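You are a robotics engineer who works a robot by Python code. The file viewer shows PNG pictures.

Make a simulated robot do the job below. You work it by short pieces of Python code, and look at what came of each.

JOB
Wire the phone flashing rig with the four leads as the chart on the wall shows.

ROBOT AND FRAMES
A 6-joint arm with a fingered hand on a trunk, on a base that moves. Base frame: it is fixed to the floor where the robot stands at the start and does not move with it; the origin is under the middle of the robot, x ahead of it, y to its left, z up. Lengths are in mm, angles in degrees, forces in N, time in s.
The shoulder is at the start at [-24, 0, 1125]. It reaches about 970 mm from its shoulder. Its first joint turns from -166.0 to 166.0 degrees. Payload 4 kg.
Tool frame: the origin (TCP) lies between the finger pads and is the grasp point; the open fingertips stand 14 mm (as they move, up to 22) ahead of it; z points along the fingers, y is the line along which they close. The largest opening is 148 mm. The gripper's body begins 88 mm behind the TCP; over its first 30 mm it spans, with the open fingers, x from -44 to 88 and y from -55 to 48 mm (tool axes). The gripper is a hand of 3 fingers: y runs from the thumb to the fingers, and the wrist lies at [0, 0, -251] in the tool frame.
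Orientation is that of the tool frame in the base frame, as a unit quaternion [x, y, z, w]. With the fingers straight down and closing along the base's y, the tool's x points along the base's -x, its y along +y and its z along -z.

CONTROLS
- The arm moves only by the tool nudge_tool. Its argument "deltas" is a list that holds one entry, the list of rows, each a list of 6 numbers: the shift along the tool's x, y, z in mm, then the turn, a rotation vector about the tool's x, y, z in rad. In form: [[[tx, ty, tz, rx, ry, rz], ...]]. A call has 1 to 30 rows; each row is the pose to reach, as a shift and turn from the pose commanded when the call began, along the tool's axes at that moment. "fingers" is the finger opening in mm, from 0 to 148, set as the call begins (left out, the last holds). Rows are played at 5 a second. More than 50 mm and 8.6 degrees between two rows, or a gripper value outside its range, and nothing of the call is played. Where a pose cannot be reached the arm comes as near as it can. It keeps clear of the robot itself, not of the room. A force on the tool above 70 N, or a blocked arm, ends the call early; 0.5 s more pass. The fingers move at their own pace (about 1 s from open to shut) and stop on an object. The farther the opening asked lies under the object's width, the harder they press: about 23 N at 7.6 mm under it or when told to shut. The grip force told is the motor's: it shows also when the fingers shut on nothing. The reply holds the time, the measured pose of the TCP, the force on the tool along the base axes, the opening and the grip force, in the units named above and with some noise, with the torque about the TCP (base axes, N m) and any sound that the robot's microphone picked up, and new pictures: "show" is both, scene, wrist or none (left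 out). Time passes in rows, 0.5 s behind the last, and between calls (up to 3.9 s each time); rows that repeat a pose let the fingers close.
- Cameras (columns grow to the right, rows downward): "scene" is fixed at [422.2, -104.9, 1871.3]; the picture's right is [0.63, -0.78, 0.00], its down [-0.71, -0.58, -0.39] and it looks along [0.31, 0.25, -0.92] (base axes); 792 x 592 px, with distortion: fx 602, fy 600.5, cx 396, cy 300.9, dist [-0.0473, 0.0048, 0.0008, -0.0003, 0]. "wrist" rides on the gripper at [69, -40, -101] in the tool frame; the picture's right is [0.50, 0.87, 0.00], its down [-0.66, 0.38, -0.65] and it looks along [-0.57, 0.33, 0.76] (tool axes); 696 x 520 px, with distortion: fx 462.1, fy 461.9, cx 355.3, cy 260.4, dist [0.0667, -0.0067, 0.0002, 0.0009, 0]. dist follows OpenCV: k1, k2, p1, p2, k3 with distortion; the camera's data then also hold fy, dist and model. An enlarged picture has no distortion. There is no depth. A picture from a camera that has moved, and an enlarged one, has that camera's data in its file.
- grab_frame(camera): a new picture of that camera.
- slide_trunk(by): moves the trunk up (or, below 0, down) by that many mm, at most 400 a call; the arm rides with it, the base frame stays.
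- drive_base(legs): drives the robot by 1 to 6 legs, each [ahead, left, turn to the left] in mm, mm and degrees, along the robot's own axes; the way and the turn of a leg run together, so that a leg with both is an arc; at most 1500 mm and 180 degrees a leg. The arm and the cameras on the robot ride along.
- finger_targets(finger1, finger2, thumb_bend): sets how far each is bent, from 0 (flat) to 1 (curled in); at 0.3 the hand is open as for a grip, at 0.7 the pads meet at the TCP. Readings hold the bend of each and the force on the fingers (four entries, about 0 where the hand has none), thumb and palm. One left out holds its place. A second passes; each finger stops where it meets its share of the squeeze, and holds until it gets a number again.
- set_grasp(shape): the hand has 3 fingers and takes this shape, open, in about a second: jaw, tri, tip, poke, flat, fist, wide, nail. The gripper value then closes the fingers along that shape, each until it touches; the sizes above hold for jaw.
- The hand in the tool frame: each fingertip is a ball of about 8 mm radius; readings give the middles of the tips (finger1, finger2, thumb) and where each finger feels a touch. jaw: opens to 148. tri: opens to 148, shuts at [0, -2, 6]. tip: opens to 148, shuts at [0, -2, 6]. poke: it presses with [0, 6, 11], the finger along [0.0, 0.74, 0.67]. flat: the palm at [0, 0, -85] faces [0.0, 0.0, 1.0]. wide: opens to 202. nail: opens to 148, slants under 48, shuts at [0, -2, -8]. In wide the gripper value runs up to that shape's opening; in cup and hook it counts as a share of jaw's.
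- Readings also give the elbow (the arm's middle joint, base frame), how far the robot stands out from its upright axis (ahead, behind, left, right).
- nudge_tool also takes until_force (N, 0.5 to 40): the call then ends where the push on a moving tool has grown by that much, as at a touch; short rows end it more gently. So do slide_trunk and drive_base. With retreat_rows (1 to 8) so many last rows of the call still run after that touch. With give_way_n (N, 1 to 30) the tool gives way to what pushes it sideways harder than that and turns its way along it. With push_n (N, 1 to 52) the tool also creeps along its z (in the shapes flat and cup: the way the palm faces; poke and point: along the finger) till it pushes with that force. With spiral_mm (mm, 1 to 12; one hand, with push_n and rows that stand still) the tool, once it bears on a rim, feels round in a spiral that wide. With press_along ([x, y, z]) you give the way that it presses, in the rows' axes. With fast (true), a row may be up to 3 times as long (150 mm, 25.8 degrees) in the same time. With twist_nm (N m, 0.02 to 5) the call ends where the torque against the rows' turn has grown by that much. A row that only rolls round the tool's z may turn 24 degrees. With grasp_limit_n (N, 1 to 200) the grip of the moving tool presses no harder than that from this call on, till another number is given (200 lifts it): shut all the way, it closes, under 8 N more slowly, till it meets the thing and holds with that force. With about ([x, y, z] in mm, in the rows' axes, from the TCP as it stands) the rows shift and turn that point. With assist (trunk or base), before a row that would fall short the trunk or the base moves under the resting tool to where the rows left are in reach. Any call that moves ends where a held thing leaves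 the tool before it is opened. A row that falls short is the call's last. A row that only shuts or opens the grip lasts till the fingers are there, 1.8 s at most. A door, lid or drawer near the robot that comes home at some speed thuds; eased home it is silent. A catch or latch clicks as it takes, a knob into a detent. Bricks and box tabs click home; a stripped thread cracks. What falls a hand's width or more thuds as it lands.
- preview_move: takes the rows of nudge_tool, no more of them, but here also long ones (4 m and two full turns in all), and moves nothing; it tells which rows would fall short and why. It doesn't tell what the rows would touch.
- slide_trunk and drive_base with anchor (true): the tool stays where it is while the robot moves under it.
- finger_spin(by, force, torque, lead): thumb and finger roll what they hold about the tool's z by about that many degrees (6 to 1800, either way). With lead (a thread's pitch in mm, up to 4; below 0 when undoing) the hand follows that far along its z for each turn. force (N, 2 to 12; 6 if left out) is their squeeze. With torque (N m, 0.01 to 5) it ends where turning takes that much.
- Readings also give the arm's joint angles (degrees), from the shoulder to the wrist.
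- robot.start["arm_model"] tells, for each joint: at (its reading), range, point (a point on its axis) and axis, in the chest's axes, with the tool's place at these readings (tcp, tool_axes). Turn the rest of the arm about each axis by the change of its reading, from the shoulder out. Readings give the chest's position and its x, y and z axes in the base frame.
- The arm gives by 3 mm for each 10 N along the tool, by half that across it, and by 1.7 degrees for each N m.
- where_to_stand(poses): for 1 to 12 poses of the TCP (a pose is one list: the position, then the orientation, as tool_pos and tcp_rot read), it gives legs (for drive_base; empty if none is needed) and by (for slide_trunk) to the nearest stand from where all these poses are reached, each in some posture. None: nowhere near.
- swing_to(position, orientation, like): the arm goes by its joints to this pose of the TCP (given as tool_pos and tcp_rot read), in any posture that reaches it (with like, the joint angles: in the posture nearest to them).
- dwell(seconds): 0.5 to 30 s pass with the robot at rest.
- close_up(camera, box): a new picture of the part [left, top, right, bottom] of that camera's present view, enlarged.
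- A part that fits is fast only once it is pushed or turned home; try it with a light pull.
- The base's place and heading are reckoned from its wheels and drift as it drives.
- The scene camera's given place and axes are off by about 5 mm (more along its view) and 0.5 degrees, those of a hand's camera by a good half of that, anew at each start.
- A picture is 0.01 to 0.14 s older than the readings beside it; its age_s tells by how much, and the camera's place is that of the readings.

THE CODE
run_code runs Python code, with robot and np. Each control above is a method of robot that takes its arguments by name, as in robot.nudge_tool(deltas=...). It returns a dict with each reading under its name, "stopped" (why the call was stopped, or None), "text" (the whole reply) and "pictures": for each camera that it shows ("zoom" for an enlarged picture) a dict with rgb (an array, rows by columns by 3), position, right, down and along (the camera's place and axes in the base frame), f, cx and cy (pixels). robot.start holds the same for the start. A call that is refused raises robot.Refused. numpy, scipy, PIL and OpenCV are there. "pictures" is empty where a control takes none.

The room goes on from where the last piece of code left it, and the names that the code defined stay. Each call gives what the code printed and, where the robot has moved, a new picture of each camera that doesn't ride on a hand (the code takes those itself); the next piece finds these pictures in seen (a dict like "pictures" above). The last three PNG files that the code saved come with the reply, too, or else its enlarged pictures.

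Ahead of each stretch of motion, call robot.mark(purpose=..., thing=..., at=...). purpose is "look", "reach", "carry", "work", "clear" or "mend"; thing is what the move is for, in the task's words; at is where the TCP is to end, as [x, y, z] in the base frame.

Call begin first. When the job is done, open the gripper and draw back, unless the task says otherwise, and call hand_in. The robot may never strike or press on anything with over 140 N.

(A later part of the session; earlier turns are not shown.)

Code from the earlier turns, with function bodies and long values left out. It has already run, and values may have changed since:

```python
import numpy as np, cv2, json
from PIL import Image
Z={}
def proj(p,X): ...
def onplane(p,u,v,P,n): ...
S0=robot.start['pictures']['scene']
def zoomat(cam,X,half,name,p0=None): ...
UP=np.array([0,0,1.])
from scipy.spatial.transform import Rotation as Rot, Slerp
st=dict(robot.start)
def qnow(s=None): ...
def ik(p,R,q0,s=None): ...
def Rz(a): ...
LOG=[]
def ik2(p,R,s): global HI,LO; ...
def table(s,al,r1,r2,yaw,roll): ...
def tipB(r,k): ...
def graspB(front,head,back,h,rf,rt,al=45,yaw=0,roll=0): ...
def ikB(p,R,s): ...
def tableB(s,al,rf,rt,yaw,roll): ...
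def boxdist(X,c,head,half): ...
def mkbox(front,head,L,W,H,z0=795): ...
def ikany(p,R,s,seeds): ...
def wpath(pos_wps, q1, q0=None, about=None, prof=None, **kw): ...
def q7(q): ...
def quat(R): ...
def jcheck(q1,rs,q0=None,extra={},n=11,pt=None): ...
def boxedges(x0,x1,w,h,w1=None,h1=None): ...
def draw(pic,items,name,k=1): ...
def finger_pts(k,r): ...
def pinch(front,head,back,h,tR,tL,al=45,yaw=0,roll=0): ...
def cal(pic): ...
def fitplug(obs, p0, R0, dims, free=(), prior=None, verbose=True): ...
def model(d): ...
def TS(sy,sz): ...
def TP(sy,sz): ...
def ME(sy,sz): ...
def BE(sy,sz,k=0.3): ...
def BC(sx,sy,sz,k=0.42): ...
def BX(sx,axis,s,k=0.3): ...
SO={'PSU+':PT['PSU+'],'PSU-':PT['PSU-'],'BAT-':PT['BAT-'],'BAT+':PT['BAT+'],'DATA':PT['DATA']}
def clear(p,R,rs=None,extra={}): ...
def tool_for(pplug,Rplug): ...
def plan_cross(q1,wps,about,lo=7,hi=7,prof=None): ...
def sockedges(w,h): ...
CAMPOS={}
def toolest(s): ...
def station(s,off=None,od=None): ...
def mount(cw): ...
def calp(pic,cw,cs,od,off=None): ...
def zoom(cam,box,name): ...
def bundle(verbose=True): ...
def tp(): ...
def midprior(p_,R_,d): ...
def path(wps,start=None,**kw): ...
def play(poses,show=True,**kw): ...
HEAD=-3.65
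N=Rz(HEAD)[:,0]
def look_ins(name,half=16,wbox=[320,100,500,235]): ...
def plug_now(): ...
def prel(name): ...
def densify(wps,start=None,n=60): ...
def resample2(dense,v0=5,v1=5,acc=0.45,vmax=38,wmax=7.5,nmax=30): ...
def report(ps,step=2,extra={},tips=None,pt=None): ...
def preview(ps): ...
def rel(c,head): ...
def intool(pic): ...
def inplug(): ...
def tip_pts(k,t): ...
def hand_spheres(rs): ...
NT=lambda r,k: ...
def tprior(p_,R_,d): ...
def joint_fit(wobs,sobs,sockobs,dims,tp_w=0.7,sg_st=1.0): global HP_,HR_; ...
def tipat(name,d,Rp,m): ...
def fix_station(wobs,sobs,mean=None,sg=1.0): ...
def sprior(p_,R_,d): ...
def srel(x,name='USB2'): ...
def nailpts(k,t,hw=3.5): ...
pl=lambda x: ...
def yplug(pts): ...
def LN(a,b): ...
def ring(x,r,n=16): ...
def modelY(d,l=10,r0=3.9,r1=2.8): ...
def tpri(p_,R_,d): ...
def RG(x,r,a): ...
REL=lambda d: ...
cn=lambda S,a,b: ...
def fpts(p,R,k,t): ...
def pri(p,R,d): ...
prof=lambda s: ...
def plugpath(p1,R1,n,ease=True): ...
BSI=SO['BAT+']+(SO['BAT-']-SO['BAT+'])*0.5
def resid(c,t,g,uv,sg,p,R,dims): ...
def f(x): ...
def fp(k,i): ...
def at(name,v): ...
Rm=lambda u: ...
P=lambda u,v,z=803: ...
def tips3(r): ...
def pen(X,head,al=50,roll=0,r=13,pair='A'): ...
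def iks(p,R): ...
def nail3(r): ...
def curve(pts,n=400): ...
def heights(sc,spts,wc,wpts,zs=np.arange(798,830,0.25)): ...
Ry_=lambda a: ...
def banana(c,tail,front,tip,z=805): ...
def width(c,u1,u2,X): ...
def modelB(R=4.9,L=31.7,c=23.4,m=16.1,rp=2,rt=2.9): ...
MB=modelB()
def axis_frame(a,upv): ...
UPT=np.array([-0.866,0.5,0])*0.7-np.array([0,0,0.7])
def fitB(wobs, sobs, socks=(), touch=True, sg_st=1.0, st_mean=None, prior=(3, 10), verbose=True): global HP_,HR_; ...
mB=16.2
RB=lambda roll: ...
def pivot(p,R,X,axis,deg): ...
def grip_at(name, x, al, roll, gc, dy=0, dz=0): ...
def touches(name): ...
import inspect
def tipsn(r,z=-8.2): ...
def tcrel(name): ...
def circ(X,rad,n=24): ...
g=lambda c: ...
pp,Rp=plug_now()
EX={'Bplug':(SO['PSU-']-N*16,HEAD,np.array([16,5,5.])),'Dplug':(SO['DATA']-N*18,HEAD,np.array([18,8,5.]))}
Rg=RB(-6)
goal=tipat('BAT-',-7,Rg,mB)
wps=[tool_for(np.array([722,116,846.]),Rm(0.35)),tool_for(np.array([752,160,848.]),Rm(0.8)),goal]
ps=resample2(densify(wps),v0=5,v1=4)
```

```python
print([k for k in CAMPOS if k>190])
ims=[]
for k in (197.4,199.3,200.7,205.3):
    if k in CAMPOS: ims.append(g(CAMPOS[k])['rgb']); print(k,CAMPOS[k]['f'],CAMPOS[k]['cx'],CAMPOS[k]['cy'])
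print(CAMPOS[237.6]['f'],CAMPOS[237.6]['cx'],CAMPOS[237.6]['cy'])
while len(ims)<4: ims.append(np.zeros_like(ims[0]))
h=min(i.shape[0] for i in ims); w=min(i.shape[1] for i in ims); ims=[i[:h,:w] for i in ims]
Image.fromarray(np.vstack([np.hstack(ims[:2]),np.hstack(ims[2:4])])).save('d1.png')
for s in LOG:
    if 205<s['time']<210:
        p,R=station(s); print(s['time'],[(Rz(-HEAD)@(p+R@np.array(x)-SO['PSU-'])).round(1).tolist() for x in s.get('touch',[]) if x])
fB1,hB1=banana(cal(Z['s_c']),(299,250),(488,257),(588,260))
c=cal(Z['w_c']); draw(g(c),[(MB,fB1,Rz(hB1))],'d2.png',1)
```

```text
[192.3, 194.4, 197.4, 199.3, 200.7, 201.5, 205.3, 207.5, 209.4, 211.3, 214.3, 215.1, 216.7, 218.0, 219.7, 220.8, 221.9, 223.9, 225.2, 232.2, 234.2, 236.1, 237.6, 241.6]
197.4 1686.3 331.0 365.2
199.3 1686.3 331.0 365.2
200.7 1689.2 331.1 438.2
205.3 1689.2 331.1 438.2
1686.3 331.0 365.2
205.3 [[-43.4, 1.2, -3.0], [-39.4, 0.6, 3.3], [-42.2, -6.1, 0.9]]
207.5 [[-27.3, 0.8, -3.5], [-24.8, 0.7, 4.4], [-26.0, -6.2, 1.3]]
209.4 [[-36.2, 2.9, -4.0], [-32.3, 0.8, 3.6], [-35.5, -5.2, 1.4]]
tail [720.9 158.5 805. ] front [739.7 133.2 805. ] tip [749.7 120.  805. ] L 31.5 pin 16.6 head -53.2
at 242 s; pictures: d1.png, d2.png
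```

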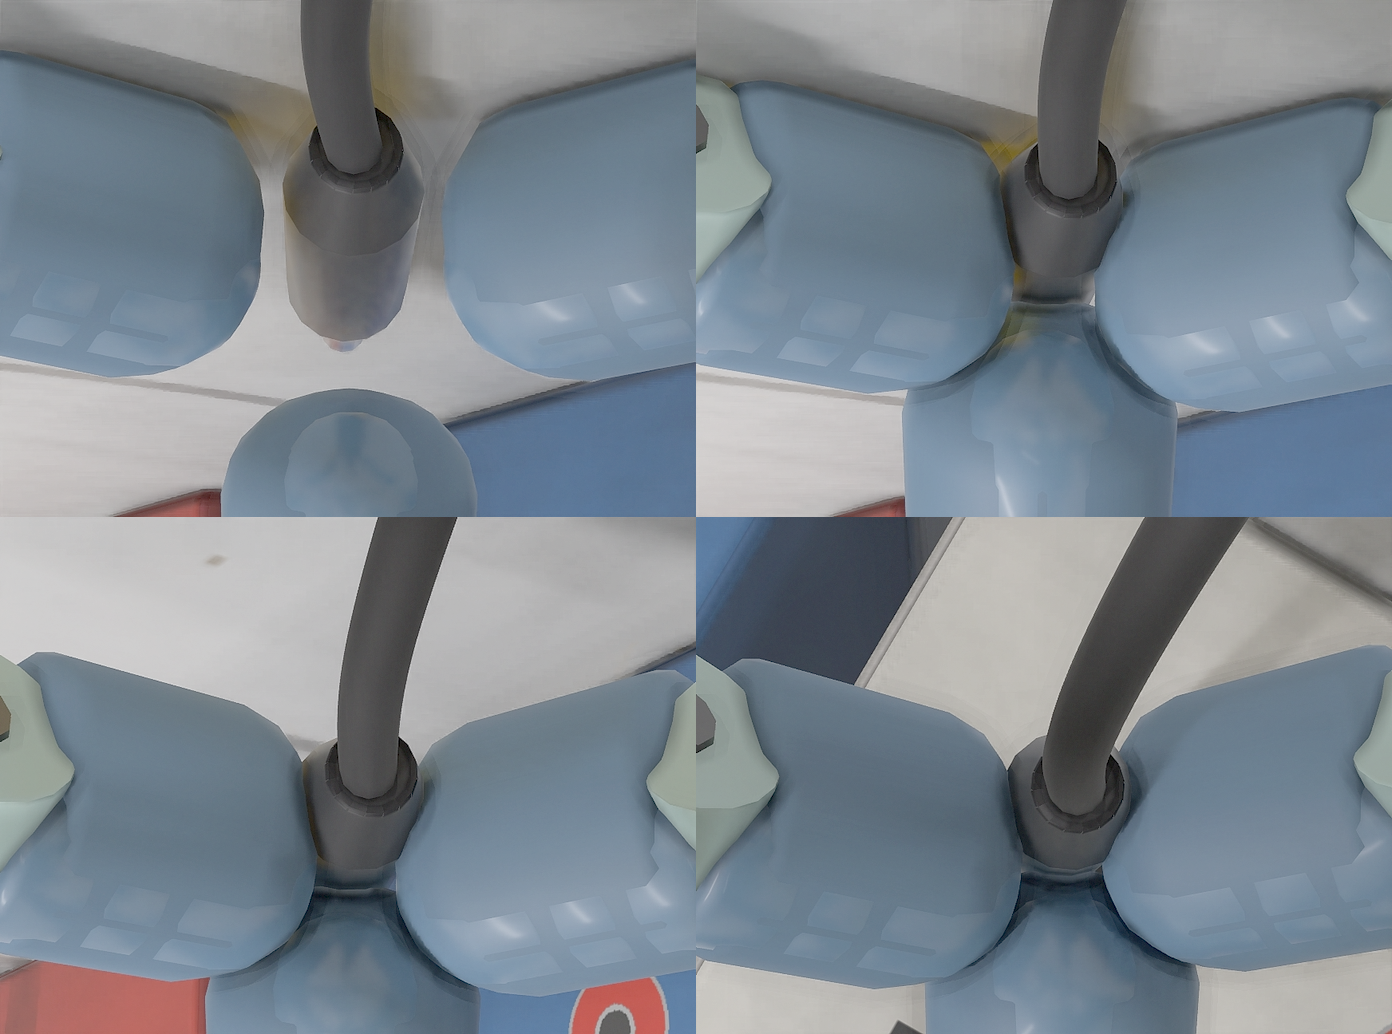

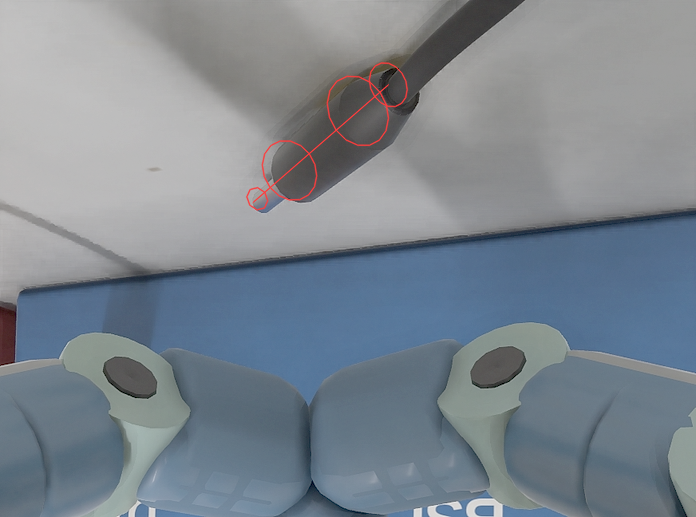

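```python
fB1=fB1+Rz(hB1)@np.array([0,0.8,0])
t=nail3(16)
def pickpose(front,head,al,back):
    # height so that the pair's knuckles just meet the table
    p,R,c=pinch(front,head,back,809.5,t[2],t[0],al=al)
    kn=np.array([[36.9,16.1,-7.1],[3.5,-39.7,-6.2]]); p=p+UP*(800-(p+kn@R.T)[:,2].mean()); return p,R
print(pickpose(fB1,hB1,35,23.5)[0],pinch(fB1,hB1,23.5,809.5,t[2],t[0],al=35)[0])
pk=pickpose(fB1,hB1,30,26); print(pk[0],iks(*pk))
p,R=tp()
pre=(pk[0]+UP*14-Rz(hB1)@np.array([3,0,0.]),pk[1])
sl=Slerp([0,1],Rot.from_matrix([R,pre[1]]))
ps=resample2(densify([((p+pre[0])/2+UP*4,Rm(0.65)),pre]),v0=8,v1=6)
report(ps,2,extra=EX,tips=tipsn(16)); preview(ps)
robot.mark(purpose='mend',thing='dropped second plug of the black lead',at=pk[0].round(0).tolist())
r=play(ps,fingers=16)
zw=zoom('wrist',[225,100,495,302],'w_b1')
zb=zoomat('scene',np.array([725,140,805.]),26,'s_c',cal(S0))
c=cal(zw); draw(g(c),[(MB,fB1,Rz(hB1))],'d1.png',2)
```

```text
[732.9 143.6 808. ] [732.9 143.6 807.5]
[731.3 145.8 805.9] [[-23, 57, 74, -48, 45, 52], [-23, 57, 74, 132, -45, -128]]
0 [725. 145. 852.] [-26.  48.  95. -91.  40.  75.] 0 (39.6, 'f1mid1.0') {}
2 [726. 146. 849.] [-26.  49.  90. -77.  40.  67.] 0 (38.4, 'thmid1.0') {}
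4 [728. 147. 836.] [-25.  52.  81. -57.  43.  56.] 0 (28.6, 'thmid1.0') {}
6 [729. 148. 824.] [-24.  55.  76. -49.  45.  52.] 0 (17.8, 'thmid1.0') {}
7 [729. 148. 820.] [-24.  56.  74. -47.  46.  51.] 0 (14.3, 'f1dist1.0') {}
8 every row is in reach
t 243.6 pos [729.7, 145.9, 819.9] F [-0.5, 1.1, 0.0] M [0.02, 0.01, -0.01] stopped None
  q [-23.5, 55.4, 0.0, 74.8, -47.7, 45.8, 51.6] bend [0.71, 0.71, 0.59] tips [[13.6, 7.2, -7.6], [-14.2, 7.3, -7.6], [-0.1, -16.2, -7.7]] ff [0.0, 0.0, 0.1, 0.1, 0.0, 0.1] w 15.2
   {"joints allow a turn about the tool's z of": [120.0, -220.0]}
at 244 s; pictures: scene, w_b1.png, s_c.png, d1.png
```

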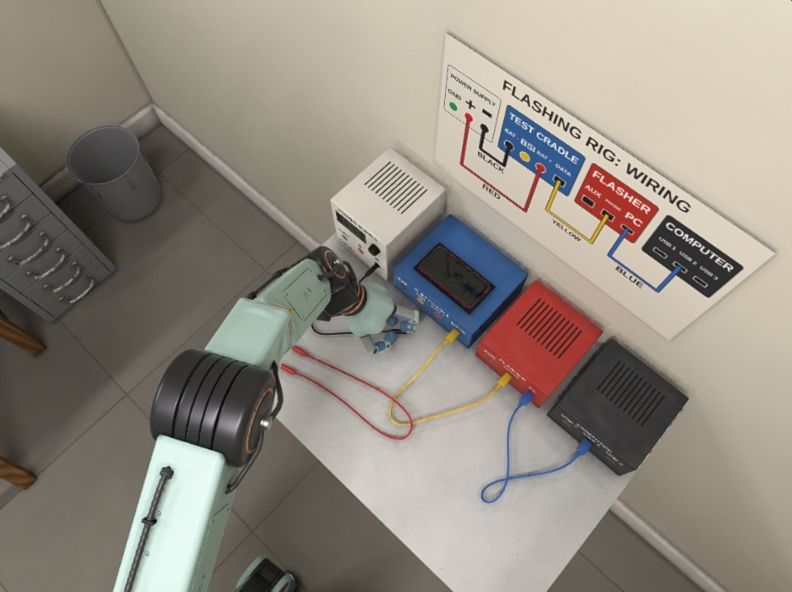

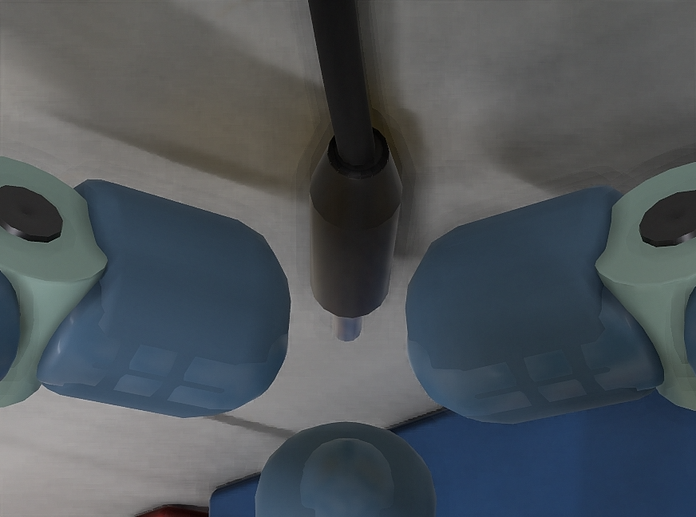

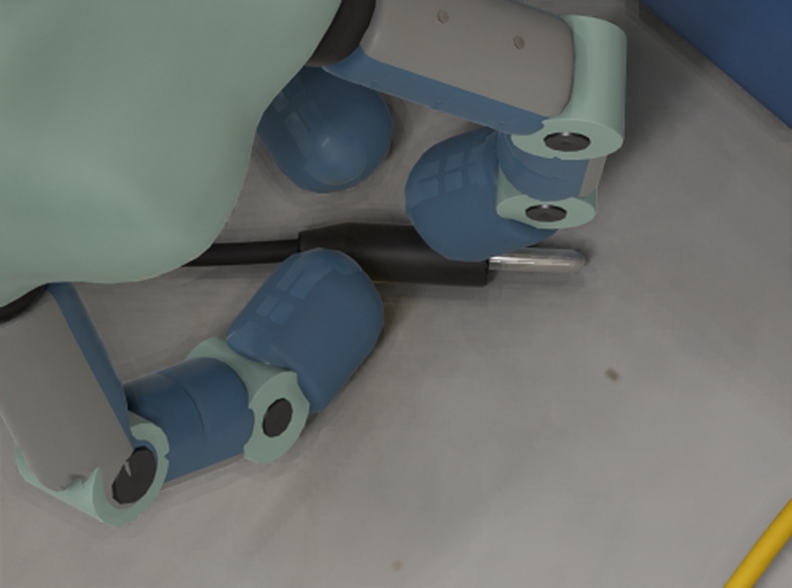

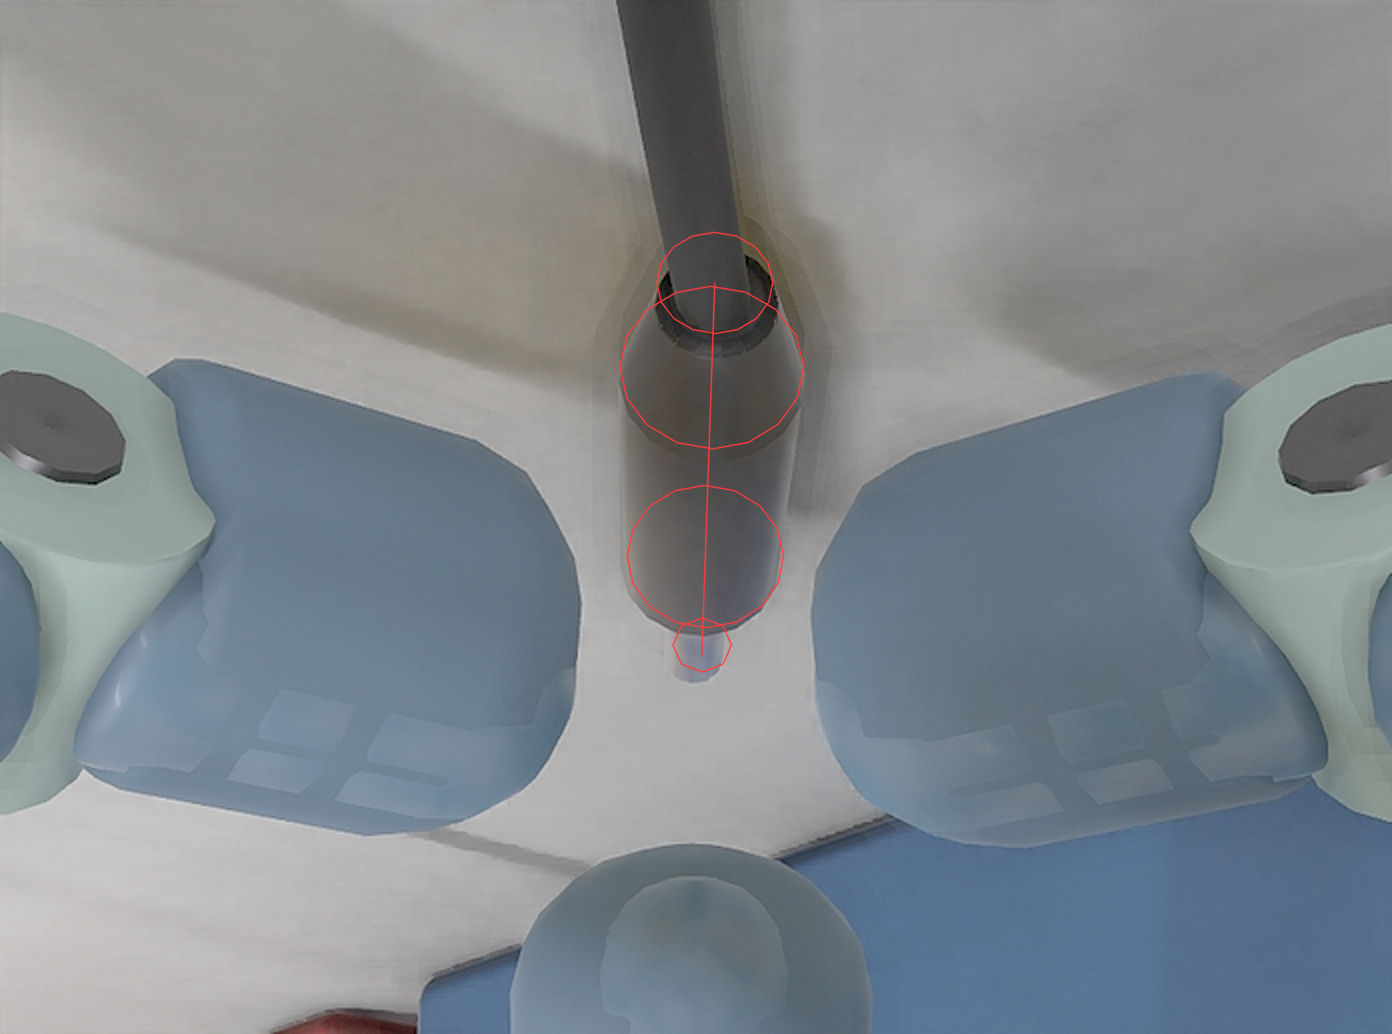

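```python
p,R=tp()
pk=pickpose(fB1,hB1-0.7,30,24.3)
ps=[(pk[0]+UP*d,pk[1]) for d in (8,4,1.5,-0.5,-2,-3.5,-5)]
r=play(ps,until_force=3.2)
print(rel(fB1,hB1), tp()[0]-pk[0])
zw=zoom('wrist',[265,160,455,302],'w_b0')
def tch(front,head):
    p,R=tp(); print('tips',rel(front,head),'touch',[(Rz(-head)@(p+R@np.array(x)-front)).round(1).tolist() if x else None for x in st.get('touch',[])],'r',np.linalg.norm(np.array(st['fingertips'])[:,:2],axis=1).round(1))
tch(fB1,hB1)
```

```text
t 245.5 pos [732.4, 144.5, 806.0] F [-0.9, 0.5, 0.1] M [-0.01, 0.0, 0.01] stopped stopped in row 6: the force on the tool changed by as much as was asked; the commanded pose now lies on the row's line, as far along as the tool got
  q [-23.2, 57.7, 0.0, 72.6, -47.4, 46.3, 51.4] bend [0.71, 0.71, 0.59] tips [[13.6, 7.2, -7.6], [-14.2, 7.3, -7.6], [-0.1, -16.2, -7.7]] ff [0.1, 0.0, 0.0, 0.1, 0.6, 0.0] w 15.4
   {'touch': [None, None, [4.8, -18.7, -1.1]], "joints allow a turn about the tool's z of": [120.0, -220.0], 'stopped in row 6': "the force on the tool changed by as much as was asked; the commanded pose now lies on the row's line, as far along as the tool got"}
[[-24.4, 13.3, 3.5], [-3.6, -0.6, 15.6], [-24.6, -13.8, 3.8]] [-0.2  0.2  0.1]
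tips [[-24.6, 13.7, 3.3], [-3.8, -0.3, 15.4], [-24.8, -13.4, 3.6]] touch [None, None, [-26.2, -13.2, -4.9]] r [15.4 16.  16.2]
at 245 s; pictures: scene, w_b0.png
```

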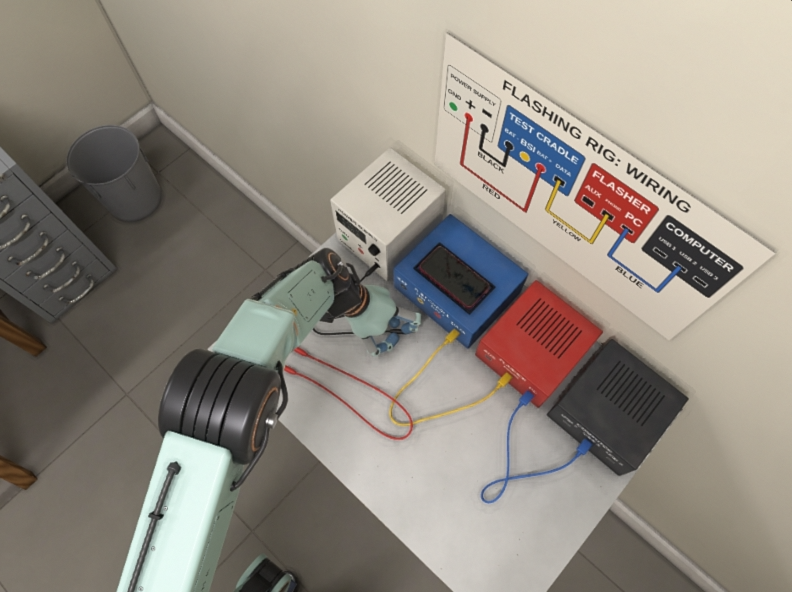

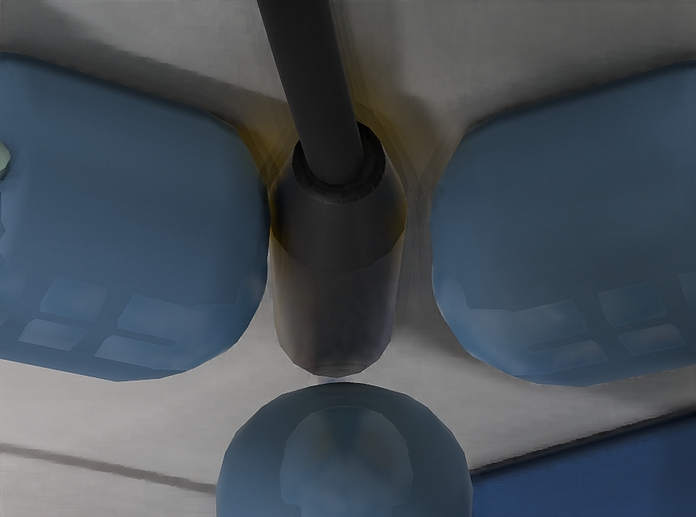

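```python
p,R=tp()
p1=p+Rz(hB1)@np.array([0,-0.7,0])
r=play([(p1,R)]*3,fingers=6,grasp_limit_n=16,push_n=4,press_along=(R.T@np.array([0,0,-1.])).tolist())
tch(fB1,hB1)
zw=zoom('wrist',[265,160,455,302],'w_b1')
```

```text
t 247.2 pos [733.3, 144.4, 805.1] F [-0.2, -0.3, 4.4] M [-0.02, 0.05, 0.02] stopped None
  q [-23.2, 57.9, 0.0, 72.6, -47.5, 46.1, 51.5] bend [0.73, 0.77, 0.61] tips [[9.6, 8.0, -9.5], [-4.8, 2.4, -13.2], [-0.1, -11.6, -8.4]] ff [9.5, 6.0, 0.0, 0.0, 11.5, 0.1] w 8.9
   {'mean force': [0.04, -0.01, 4.61], 'touch': [[6.8, 0.9, -2.0], [0.0, 0.1, -6.7], [3.3, -7.6, -1.6]], "joints allow a turn about the tool's z of": [120.0, -220.0]}
tips [[-21.7, 12.3, 5.8], [-15.3, 0.3, 13.9], [-22.6, -9.5, 4.3]] touch [[-19.0, 4.7, -1.2], [-16.7, 0.6, 5.6], [-20.0, -4.4, -2.1]] r [12.5  5.4 11.6]
at 247 s; pictures: scene, w_b1.png
```

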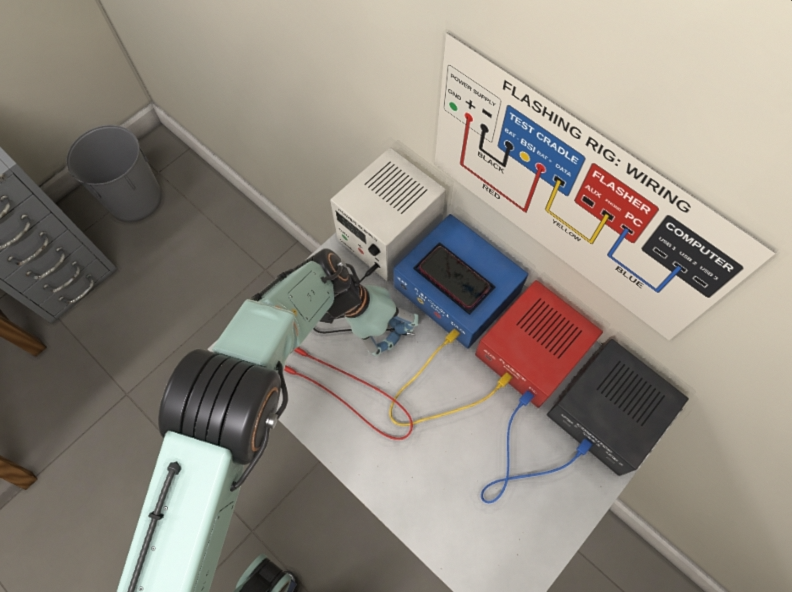

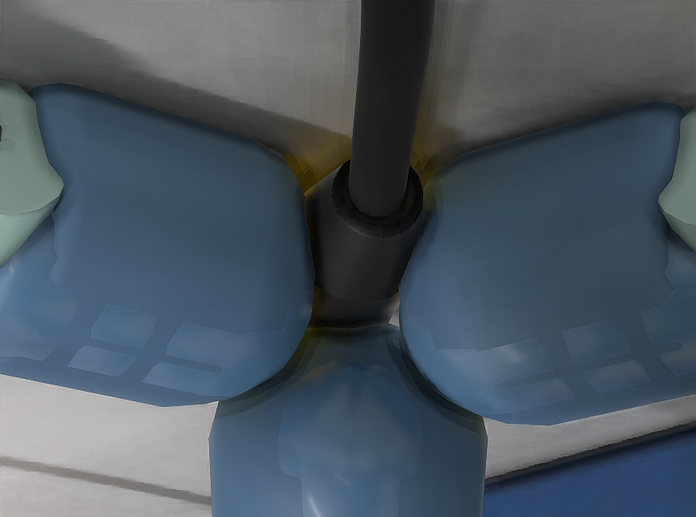

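```python
p,R=tp()
robot.mark(purpose='carry',thing='second black plug to BAT −',at=(SO['BAT-']-N*25).round(0).tolist())
r=play([(p+UP*d,R) for d in (3,9,16,22)])
tch(fB1,hB1)
zw=zoom('wrist',[265,160,455,302],'w_b1')
zb=zoomat('scene',np.array([737,137,825.]),20,'s_b1',cal(S0))
```

```text
t 248.5 pos [732.5, 144.6, 824.9] F [-0.2, -0.2, -0.5] M [0.03, -0.02, 0.01] stopped None
  q [-23.3, 55.5, 0.0, 73.7, -46.7, 47.1, 50.3] bend [0.73, 0.74, 0.61] tips [[9.5, 5.9, -8.1], [-8.3, 5.8, -8.7], [-0.1, -11.6, -8.4]] ff [9.4, 2.3, 0.1, 0.1, 10.3, 0.0] w 9.5
   {'touch': [[7.7, -0.2, -3.1], [-5.0, 2.1, -2.0], [3.7, -7.4, -3.9]], "joints allow a turn about the tool's z of": [120.0, -220.0]}
tips [[-22.2, 10.0, 24.2], [-9.3, 0.9, 32.5], [-22.9, -10.0, 24.4]] touch [[-21.1, 3.8, 19.2], [-10.0, -0.7, 24.3], [-21.7, -4.4, 19.8]] r [11.2 10.1 11.6]
at 248 s; pictures: scene, w_b1.png, s_b1.png
```

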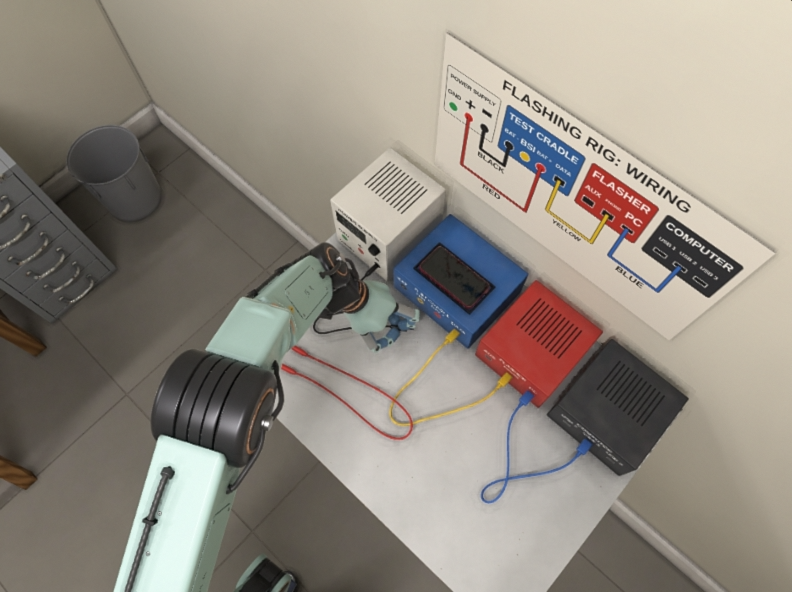

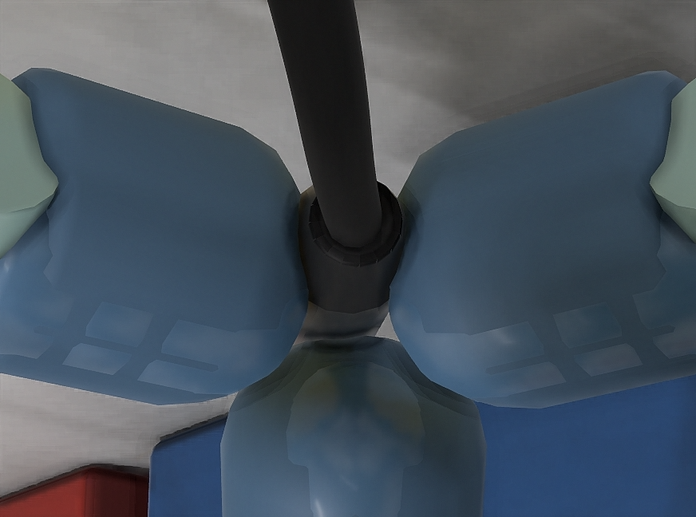

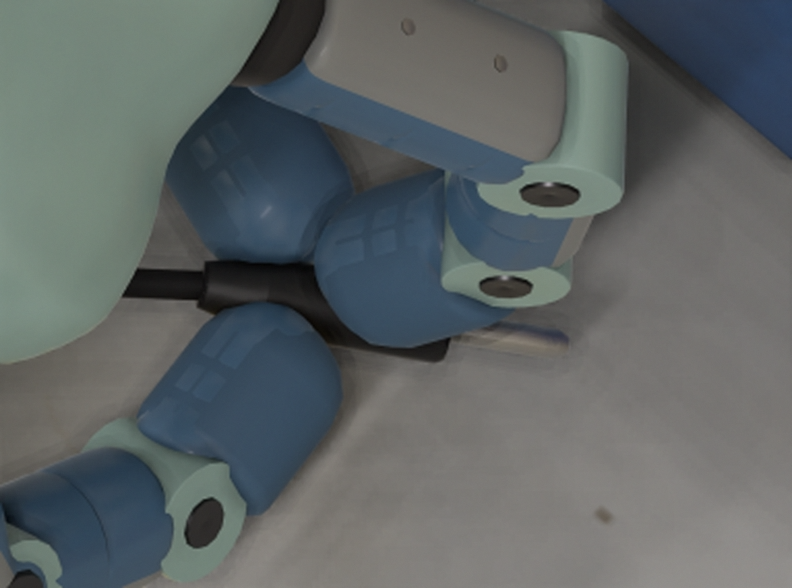

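```python
p,R=tp()
a=Rz(hB1-5)@np.array([np.cos(np.radians(9)),0,-np.sin(np.radians(9))])
HP_=R.T@(fB1+UP*15-p); HR_=axis_frame(R.T@a,UPT)
fitB([(Z['w_b1'],-31.6,(355,222),0.2)],[(Z['s_b1'],-31.6,(203,285),0.25),(Z['s_b1'],0,(448,328),0.35),(Z['s_b1'],16.2,(570,346),0.25)],st_mean=(-0.5,-1,-1.0),prior=(5,20))
inplug()
draw(g(intool(Z['w_b1'])),[(MB,HP_,HR_)],'d1.png',2)
pp,Rp=plug_now(); draw(g(cal(Z['s_b1'])),[(MB,pp,Rp)],'d2.png',2); print(pp,Rot.from_matrix(Rp).as_euler('ZYX',degrees=True))
for roll in (-6,10):
  for d in (0,9): print(d,clear(*tipat('BAT-',d,RB(roll),mB),None,EX),ik(*tipat('BAT-',d,RB(roll),mB),qnow())[0].round(0))
```

```text
x [-1.3 -0.3 -2.2  2.9  1.6 -0.3 -0.9 -1. ] sd [0.8 0.4 0.9 1.5 0.7 0.6 0.9 0.9] 
res [-0.1  0.  -0.1  0.2 -0.5 -0.7  0.4  0.4  0.1  0.5  0.8] 
alpha_rel 42.0
tips [[-23.5, 9.7, 2.2], [-12.0, 1.3, 12.9], [-23.0, -10.2, 2.1]] touch [[-20.9, 3.7, -2.5], [-11.0, -0.2, 4.8], [-21.2, -4.6, -2.1]] tool z [0.67, 0.04, -0.74]
[739.1 132.4 821.4] [-56.6  12.   -1. ]
0 {'table': [(28.9, 'f1mid1.0'), (30.0, 'f1dist0.0'), (34.6, 'thmid1.0'), (35.7, 'thdist0.0')], 'cradle': (5.6, 'f2mid1.0')} [ -22.   49.   92. -108.   22.   61.]
9 {'table': [(28.9, 'f1mid1.0'), (30.0, 'f1dist0.0'), (34.6, 'thmid1.0'), (35.7, 'thdist0.0')], 'psu': (24.7, 'f2prox1.0'), 'cradle': (-3.4, 'f2mid1.0')} [ -22.   50.   90. -105.   22.   58.]
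0 {'table': [(26.4, 'thmid1.0'), (27.5, 'thdist0.0'), (34.4, 'thprox1.0'), (36.7, 'f1mid1.0')], 'cradle': (5.6, 'f2mid1.0')} [ -17.   48.   97. -157.   16.  116.]
9 {'table': [(26.4, 'thmid1.0'), (27.5, 'thdist0.0'), (34.4, 'thprox1.0'), (36.7, 'f1mid1.0')], 'cradle': (-3.4, 'f2mid1.0')} [ -17.   48.   95. -156.   15.  115.]
at 248 s; pictures: d1.png, d2.png
```

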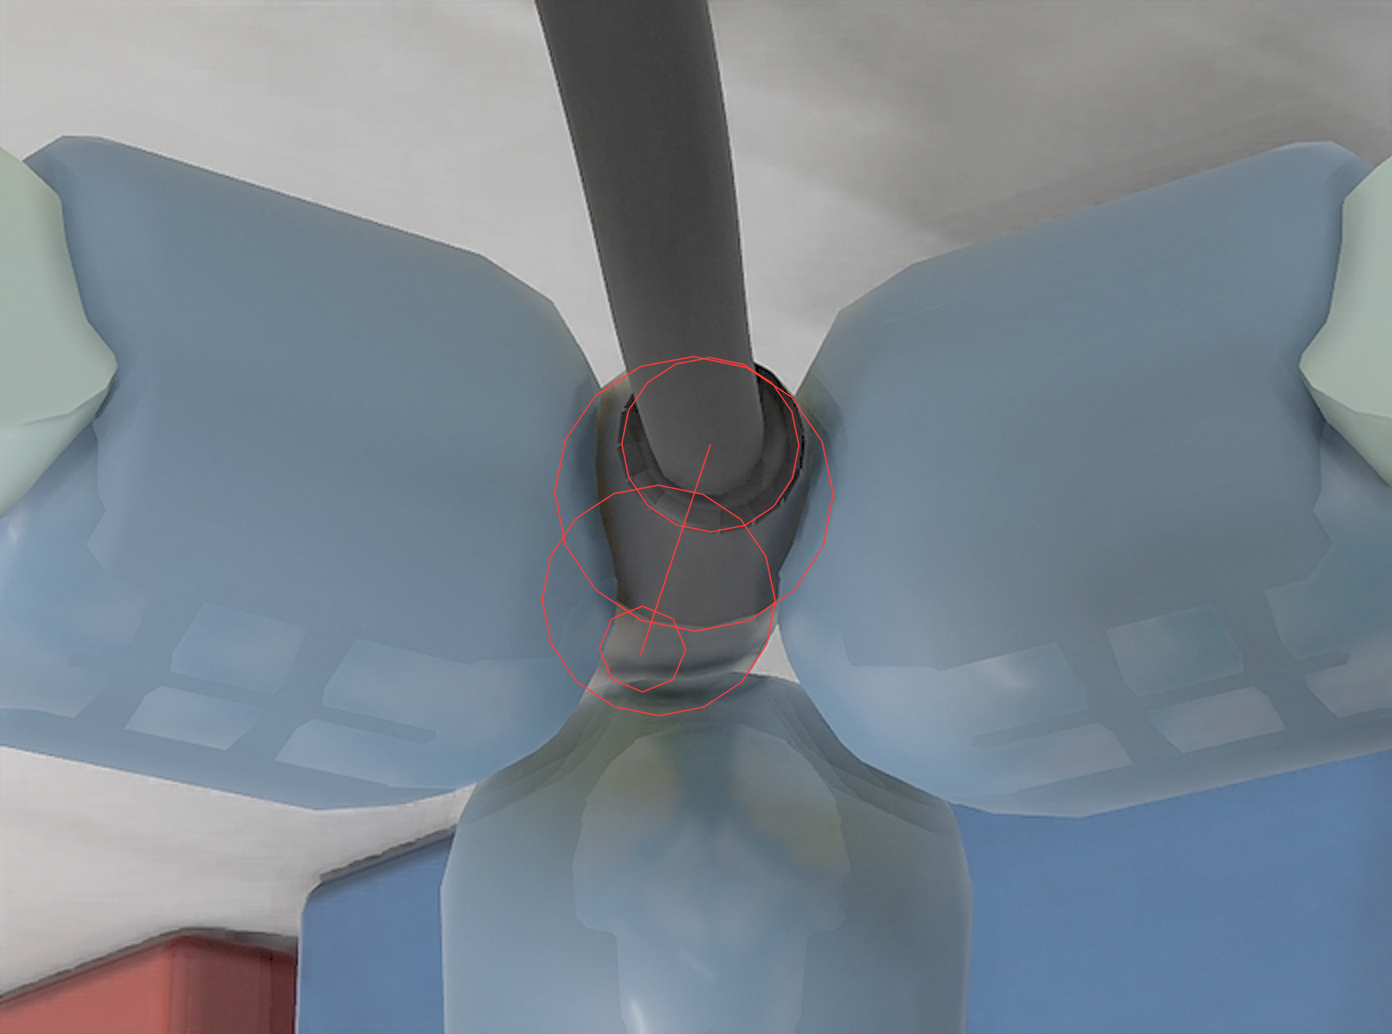

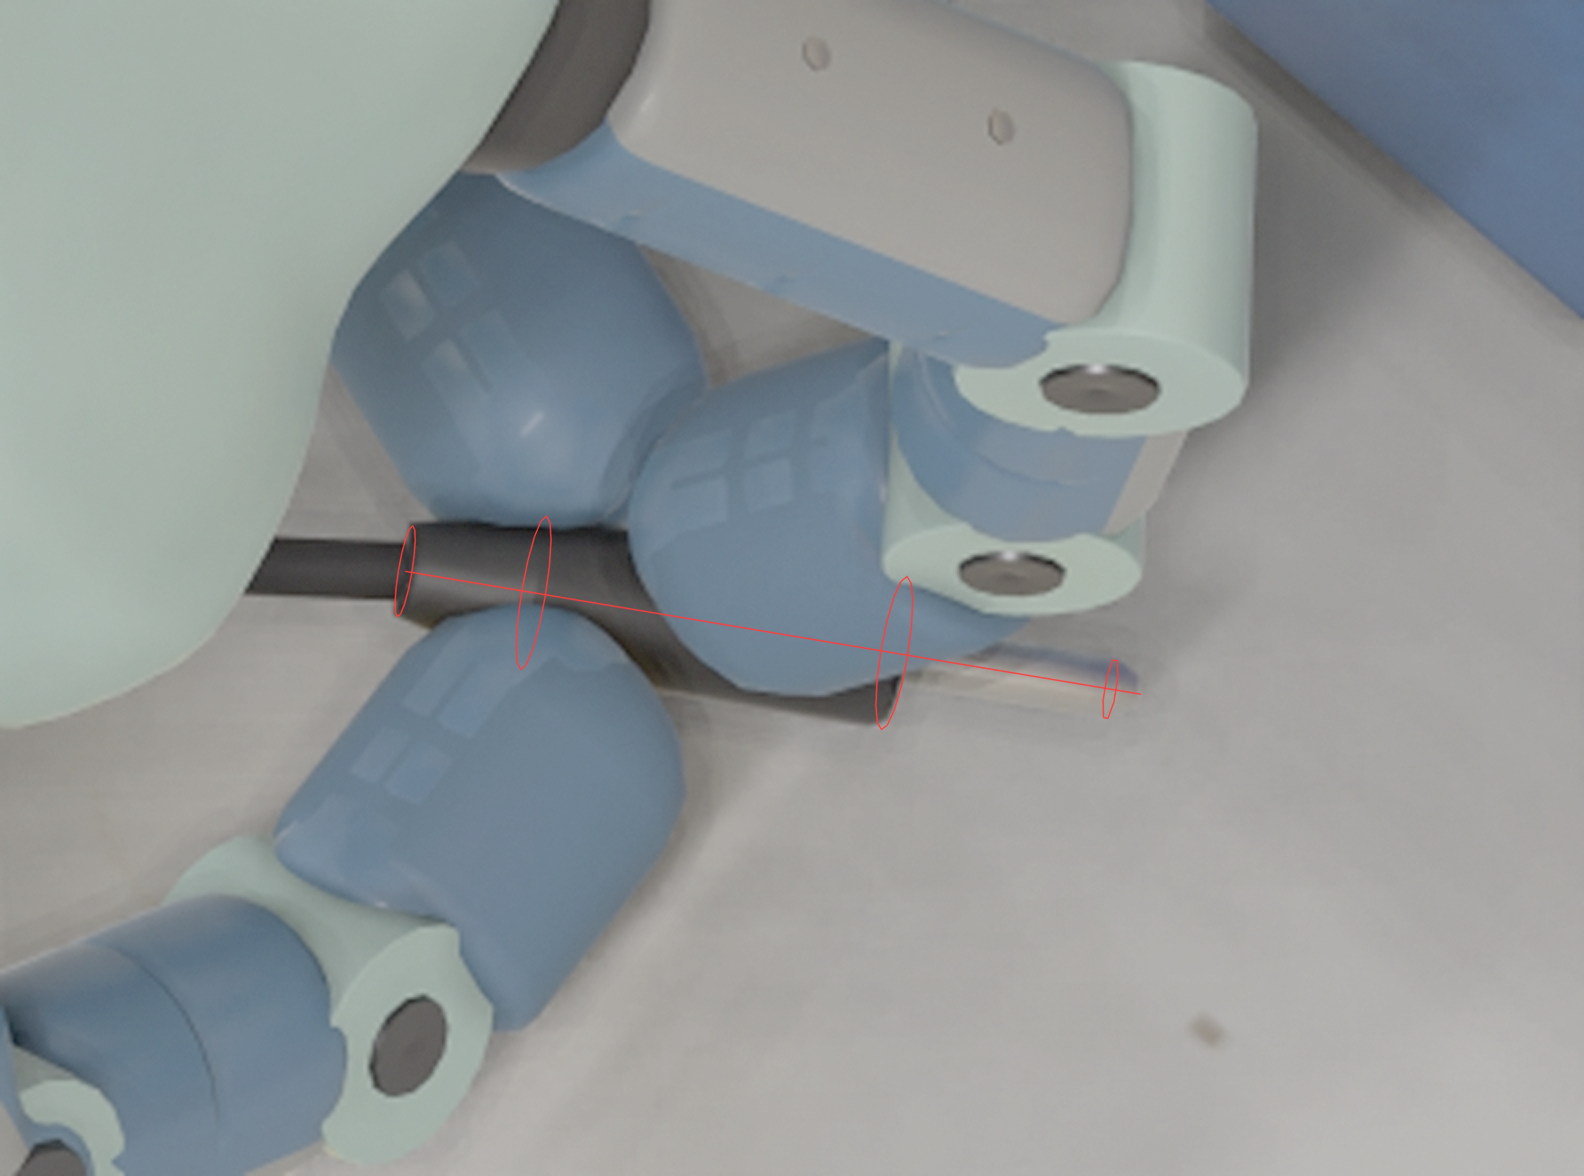

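```python
pp,Rp=plug_now()
Rg=RB(-10)
sl=Slerp([0,1],Rot.from_matrix([Rp,Rg]))
goal=tipat('BAT-',-5,Rg,mB)
wps=[tool_for(np.array([752,158,838.]),Rm(0.55)),goal]
ps=resample2(densify(wps),v0=5,v1=4,wmax=6.5)
report(ps,2,extra=EX); preview(ps)
r=play(ps)
zw=zoom('wrist',[265,160,455,302],'w_c')
zw2=zoom('wrist',[120,90,600,449],'w_c2')
zb=zoomat('scene',SO['BAT-']-N*22,22,'s_c',cal(S0))
```

```text
0 [732. 144. 825.] [-23.  55.  74. -48.  46.  50.] 0 (19.4, 'f1mid1.0') {}
2 [732. 147. 827.] [-24.  54.  76. -51.  45.  50.] 0 (21.4, 'f1mid1.0') {}
4 [734. 152. 833.] [-24.  53.  81. -58.  41.  50.] 0 (25.4, 'f1mid1.0') {}
6 [738. 161. 838.] [-25.  51.  86. -69.  36.  50.] 0 (28.6, 'f1mid1.0') {}
8 [744. 171. 840.] [-25.  50.  89. -82.  31.  52.] 0 (28.6, 'f1mid1.0') {'cradle': (22.7, 'f2mid0.4')}
10 [753. 181. 841.] [-24.  50.  91. -94.  28.  53.] 0 (27.9, 'f1mid1.0') {'cradle': (16.0, 'f2mid1.0')}
12 [758. 186. 841.] [ -24.   50.   91. -100.   27.   54.] 0 (27.3, 'f1mid1.0') {'cradle': (12.3, 'f2mid1.0')}
14 [760. 188. 841.] [ -24.   50.   92. -102.   26.   54.] 0 (27.0, 'f1mid1.0') {'cradle': (10.6, 'f2mid1.0')}
15 every row is in reach
t 251.9 pos [760.6, 188.9, 841.3] F [1.4, -0.7, 0.1] M [0.0, 0.02, 0.0] stopped None
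  q [-23.5, 49.6, 0.0, 91.5, -101.7, 25.7, 54.3] bend [0.73, 0.74, 0.61] tips [[11.3, 5.6, -9.8], [-8.1, 3.6, -9.7], [-0.1, -11.6, -8.4]] ff [10.3, 2.2, 0.1, 0.0, 10.3, 0.1] w 9.3
   {'touch': [[8.3, -0.5, -4.0], [-3.7, 1.0, -3.4], [4.9, -8.5, -4.0]], "joints allow a turn about the tool's z of": [120.0, -220.0]}
at 252 s; pictures: scene, w_c.png, w_c2.png, s_c.png
```

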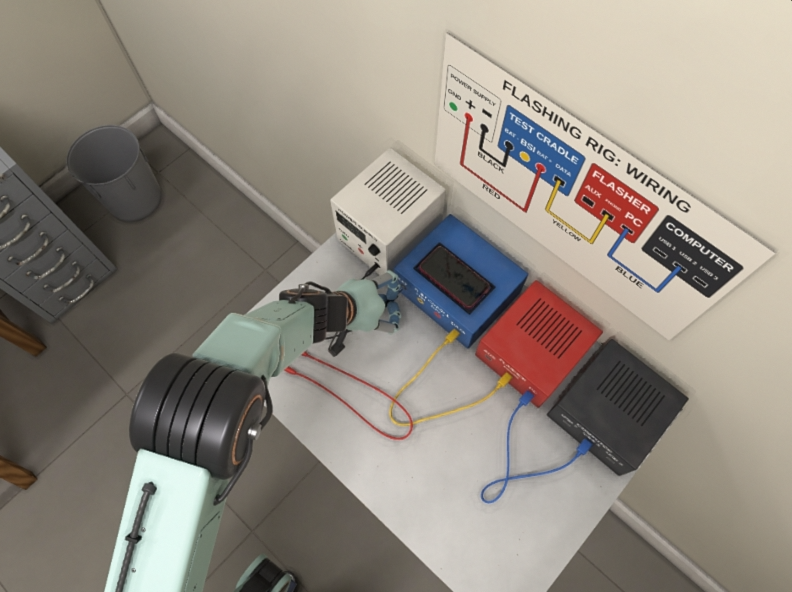

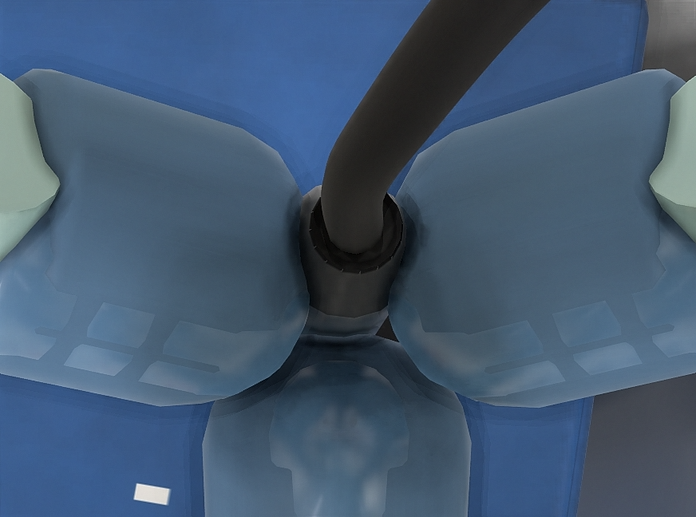

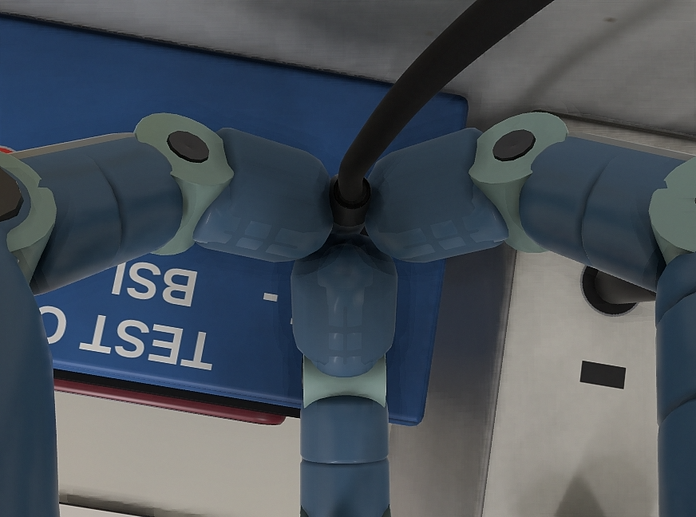

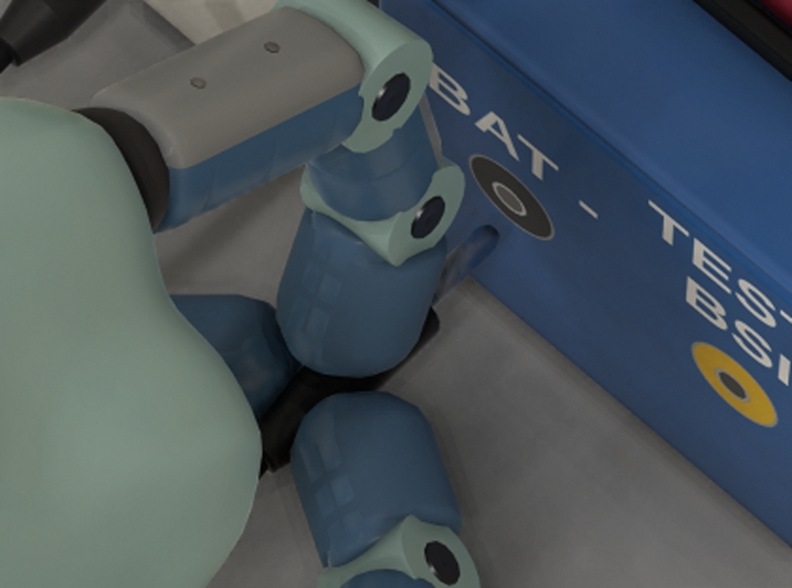

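```python
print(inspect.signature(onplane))
c=cal(Z['s_c']); print('sock',proj(c,SO['BAT-']),'BSI',proj(c,BSI))
M1=onplane(c,588,210,SO['BAT-'],N); print(M1)
M2=onplane(cal(Z['s_a']),464,181,SO['PSU-'],N); print(M2)
print(proj(cal(Z['w_c']),M1),proj(cal(Z['w_c2']),M2),proj(cal(Z['w_c2']),SO['PSU-']))
big=cv2.resize(g(Z['s_c'])['rgb'][140:500,230:600],None,fx=3,fy=3,interpolation=cv2.INTER_CUBIC); Image.fromarray(big).save('d1.png')
```

```text
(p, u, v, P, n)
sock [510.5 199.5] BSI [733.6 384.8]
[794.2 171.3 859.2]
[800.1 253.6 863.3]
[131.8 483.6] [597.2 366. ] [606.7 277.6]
at 252 s; pictures: d1.png
```

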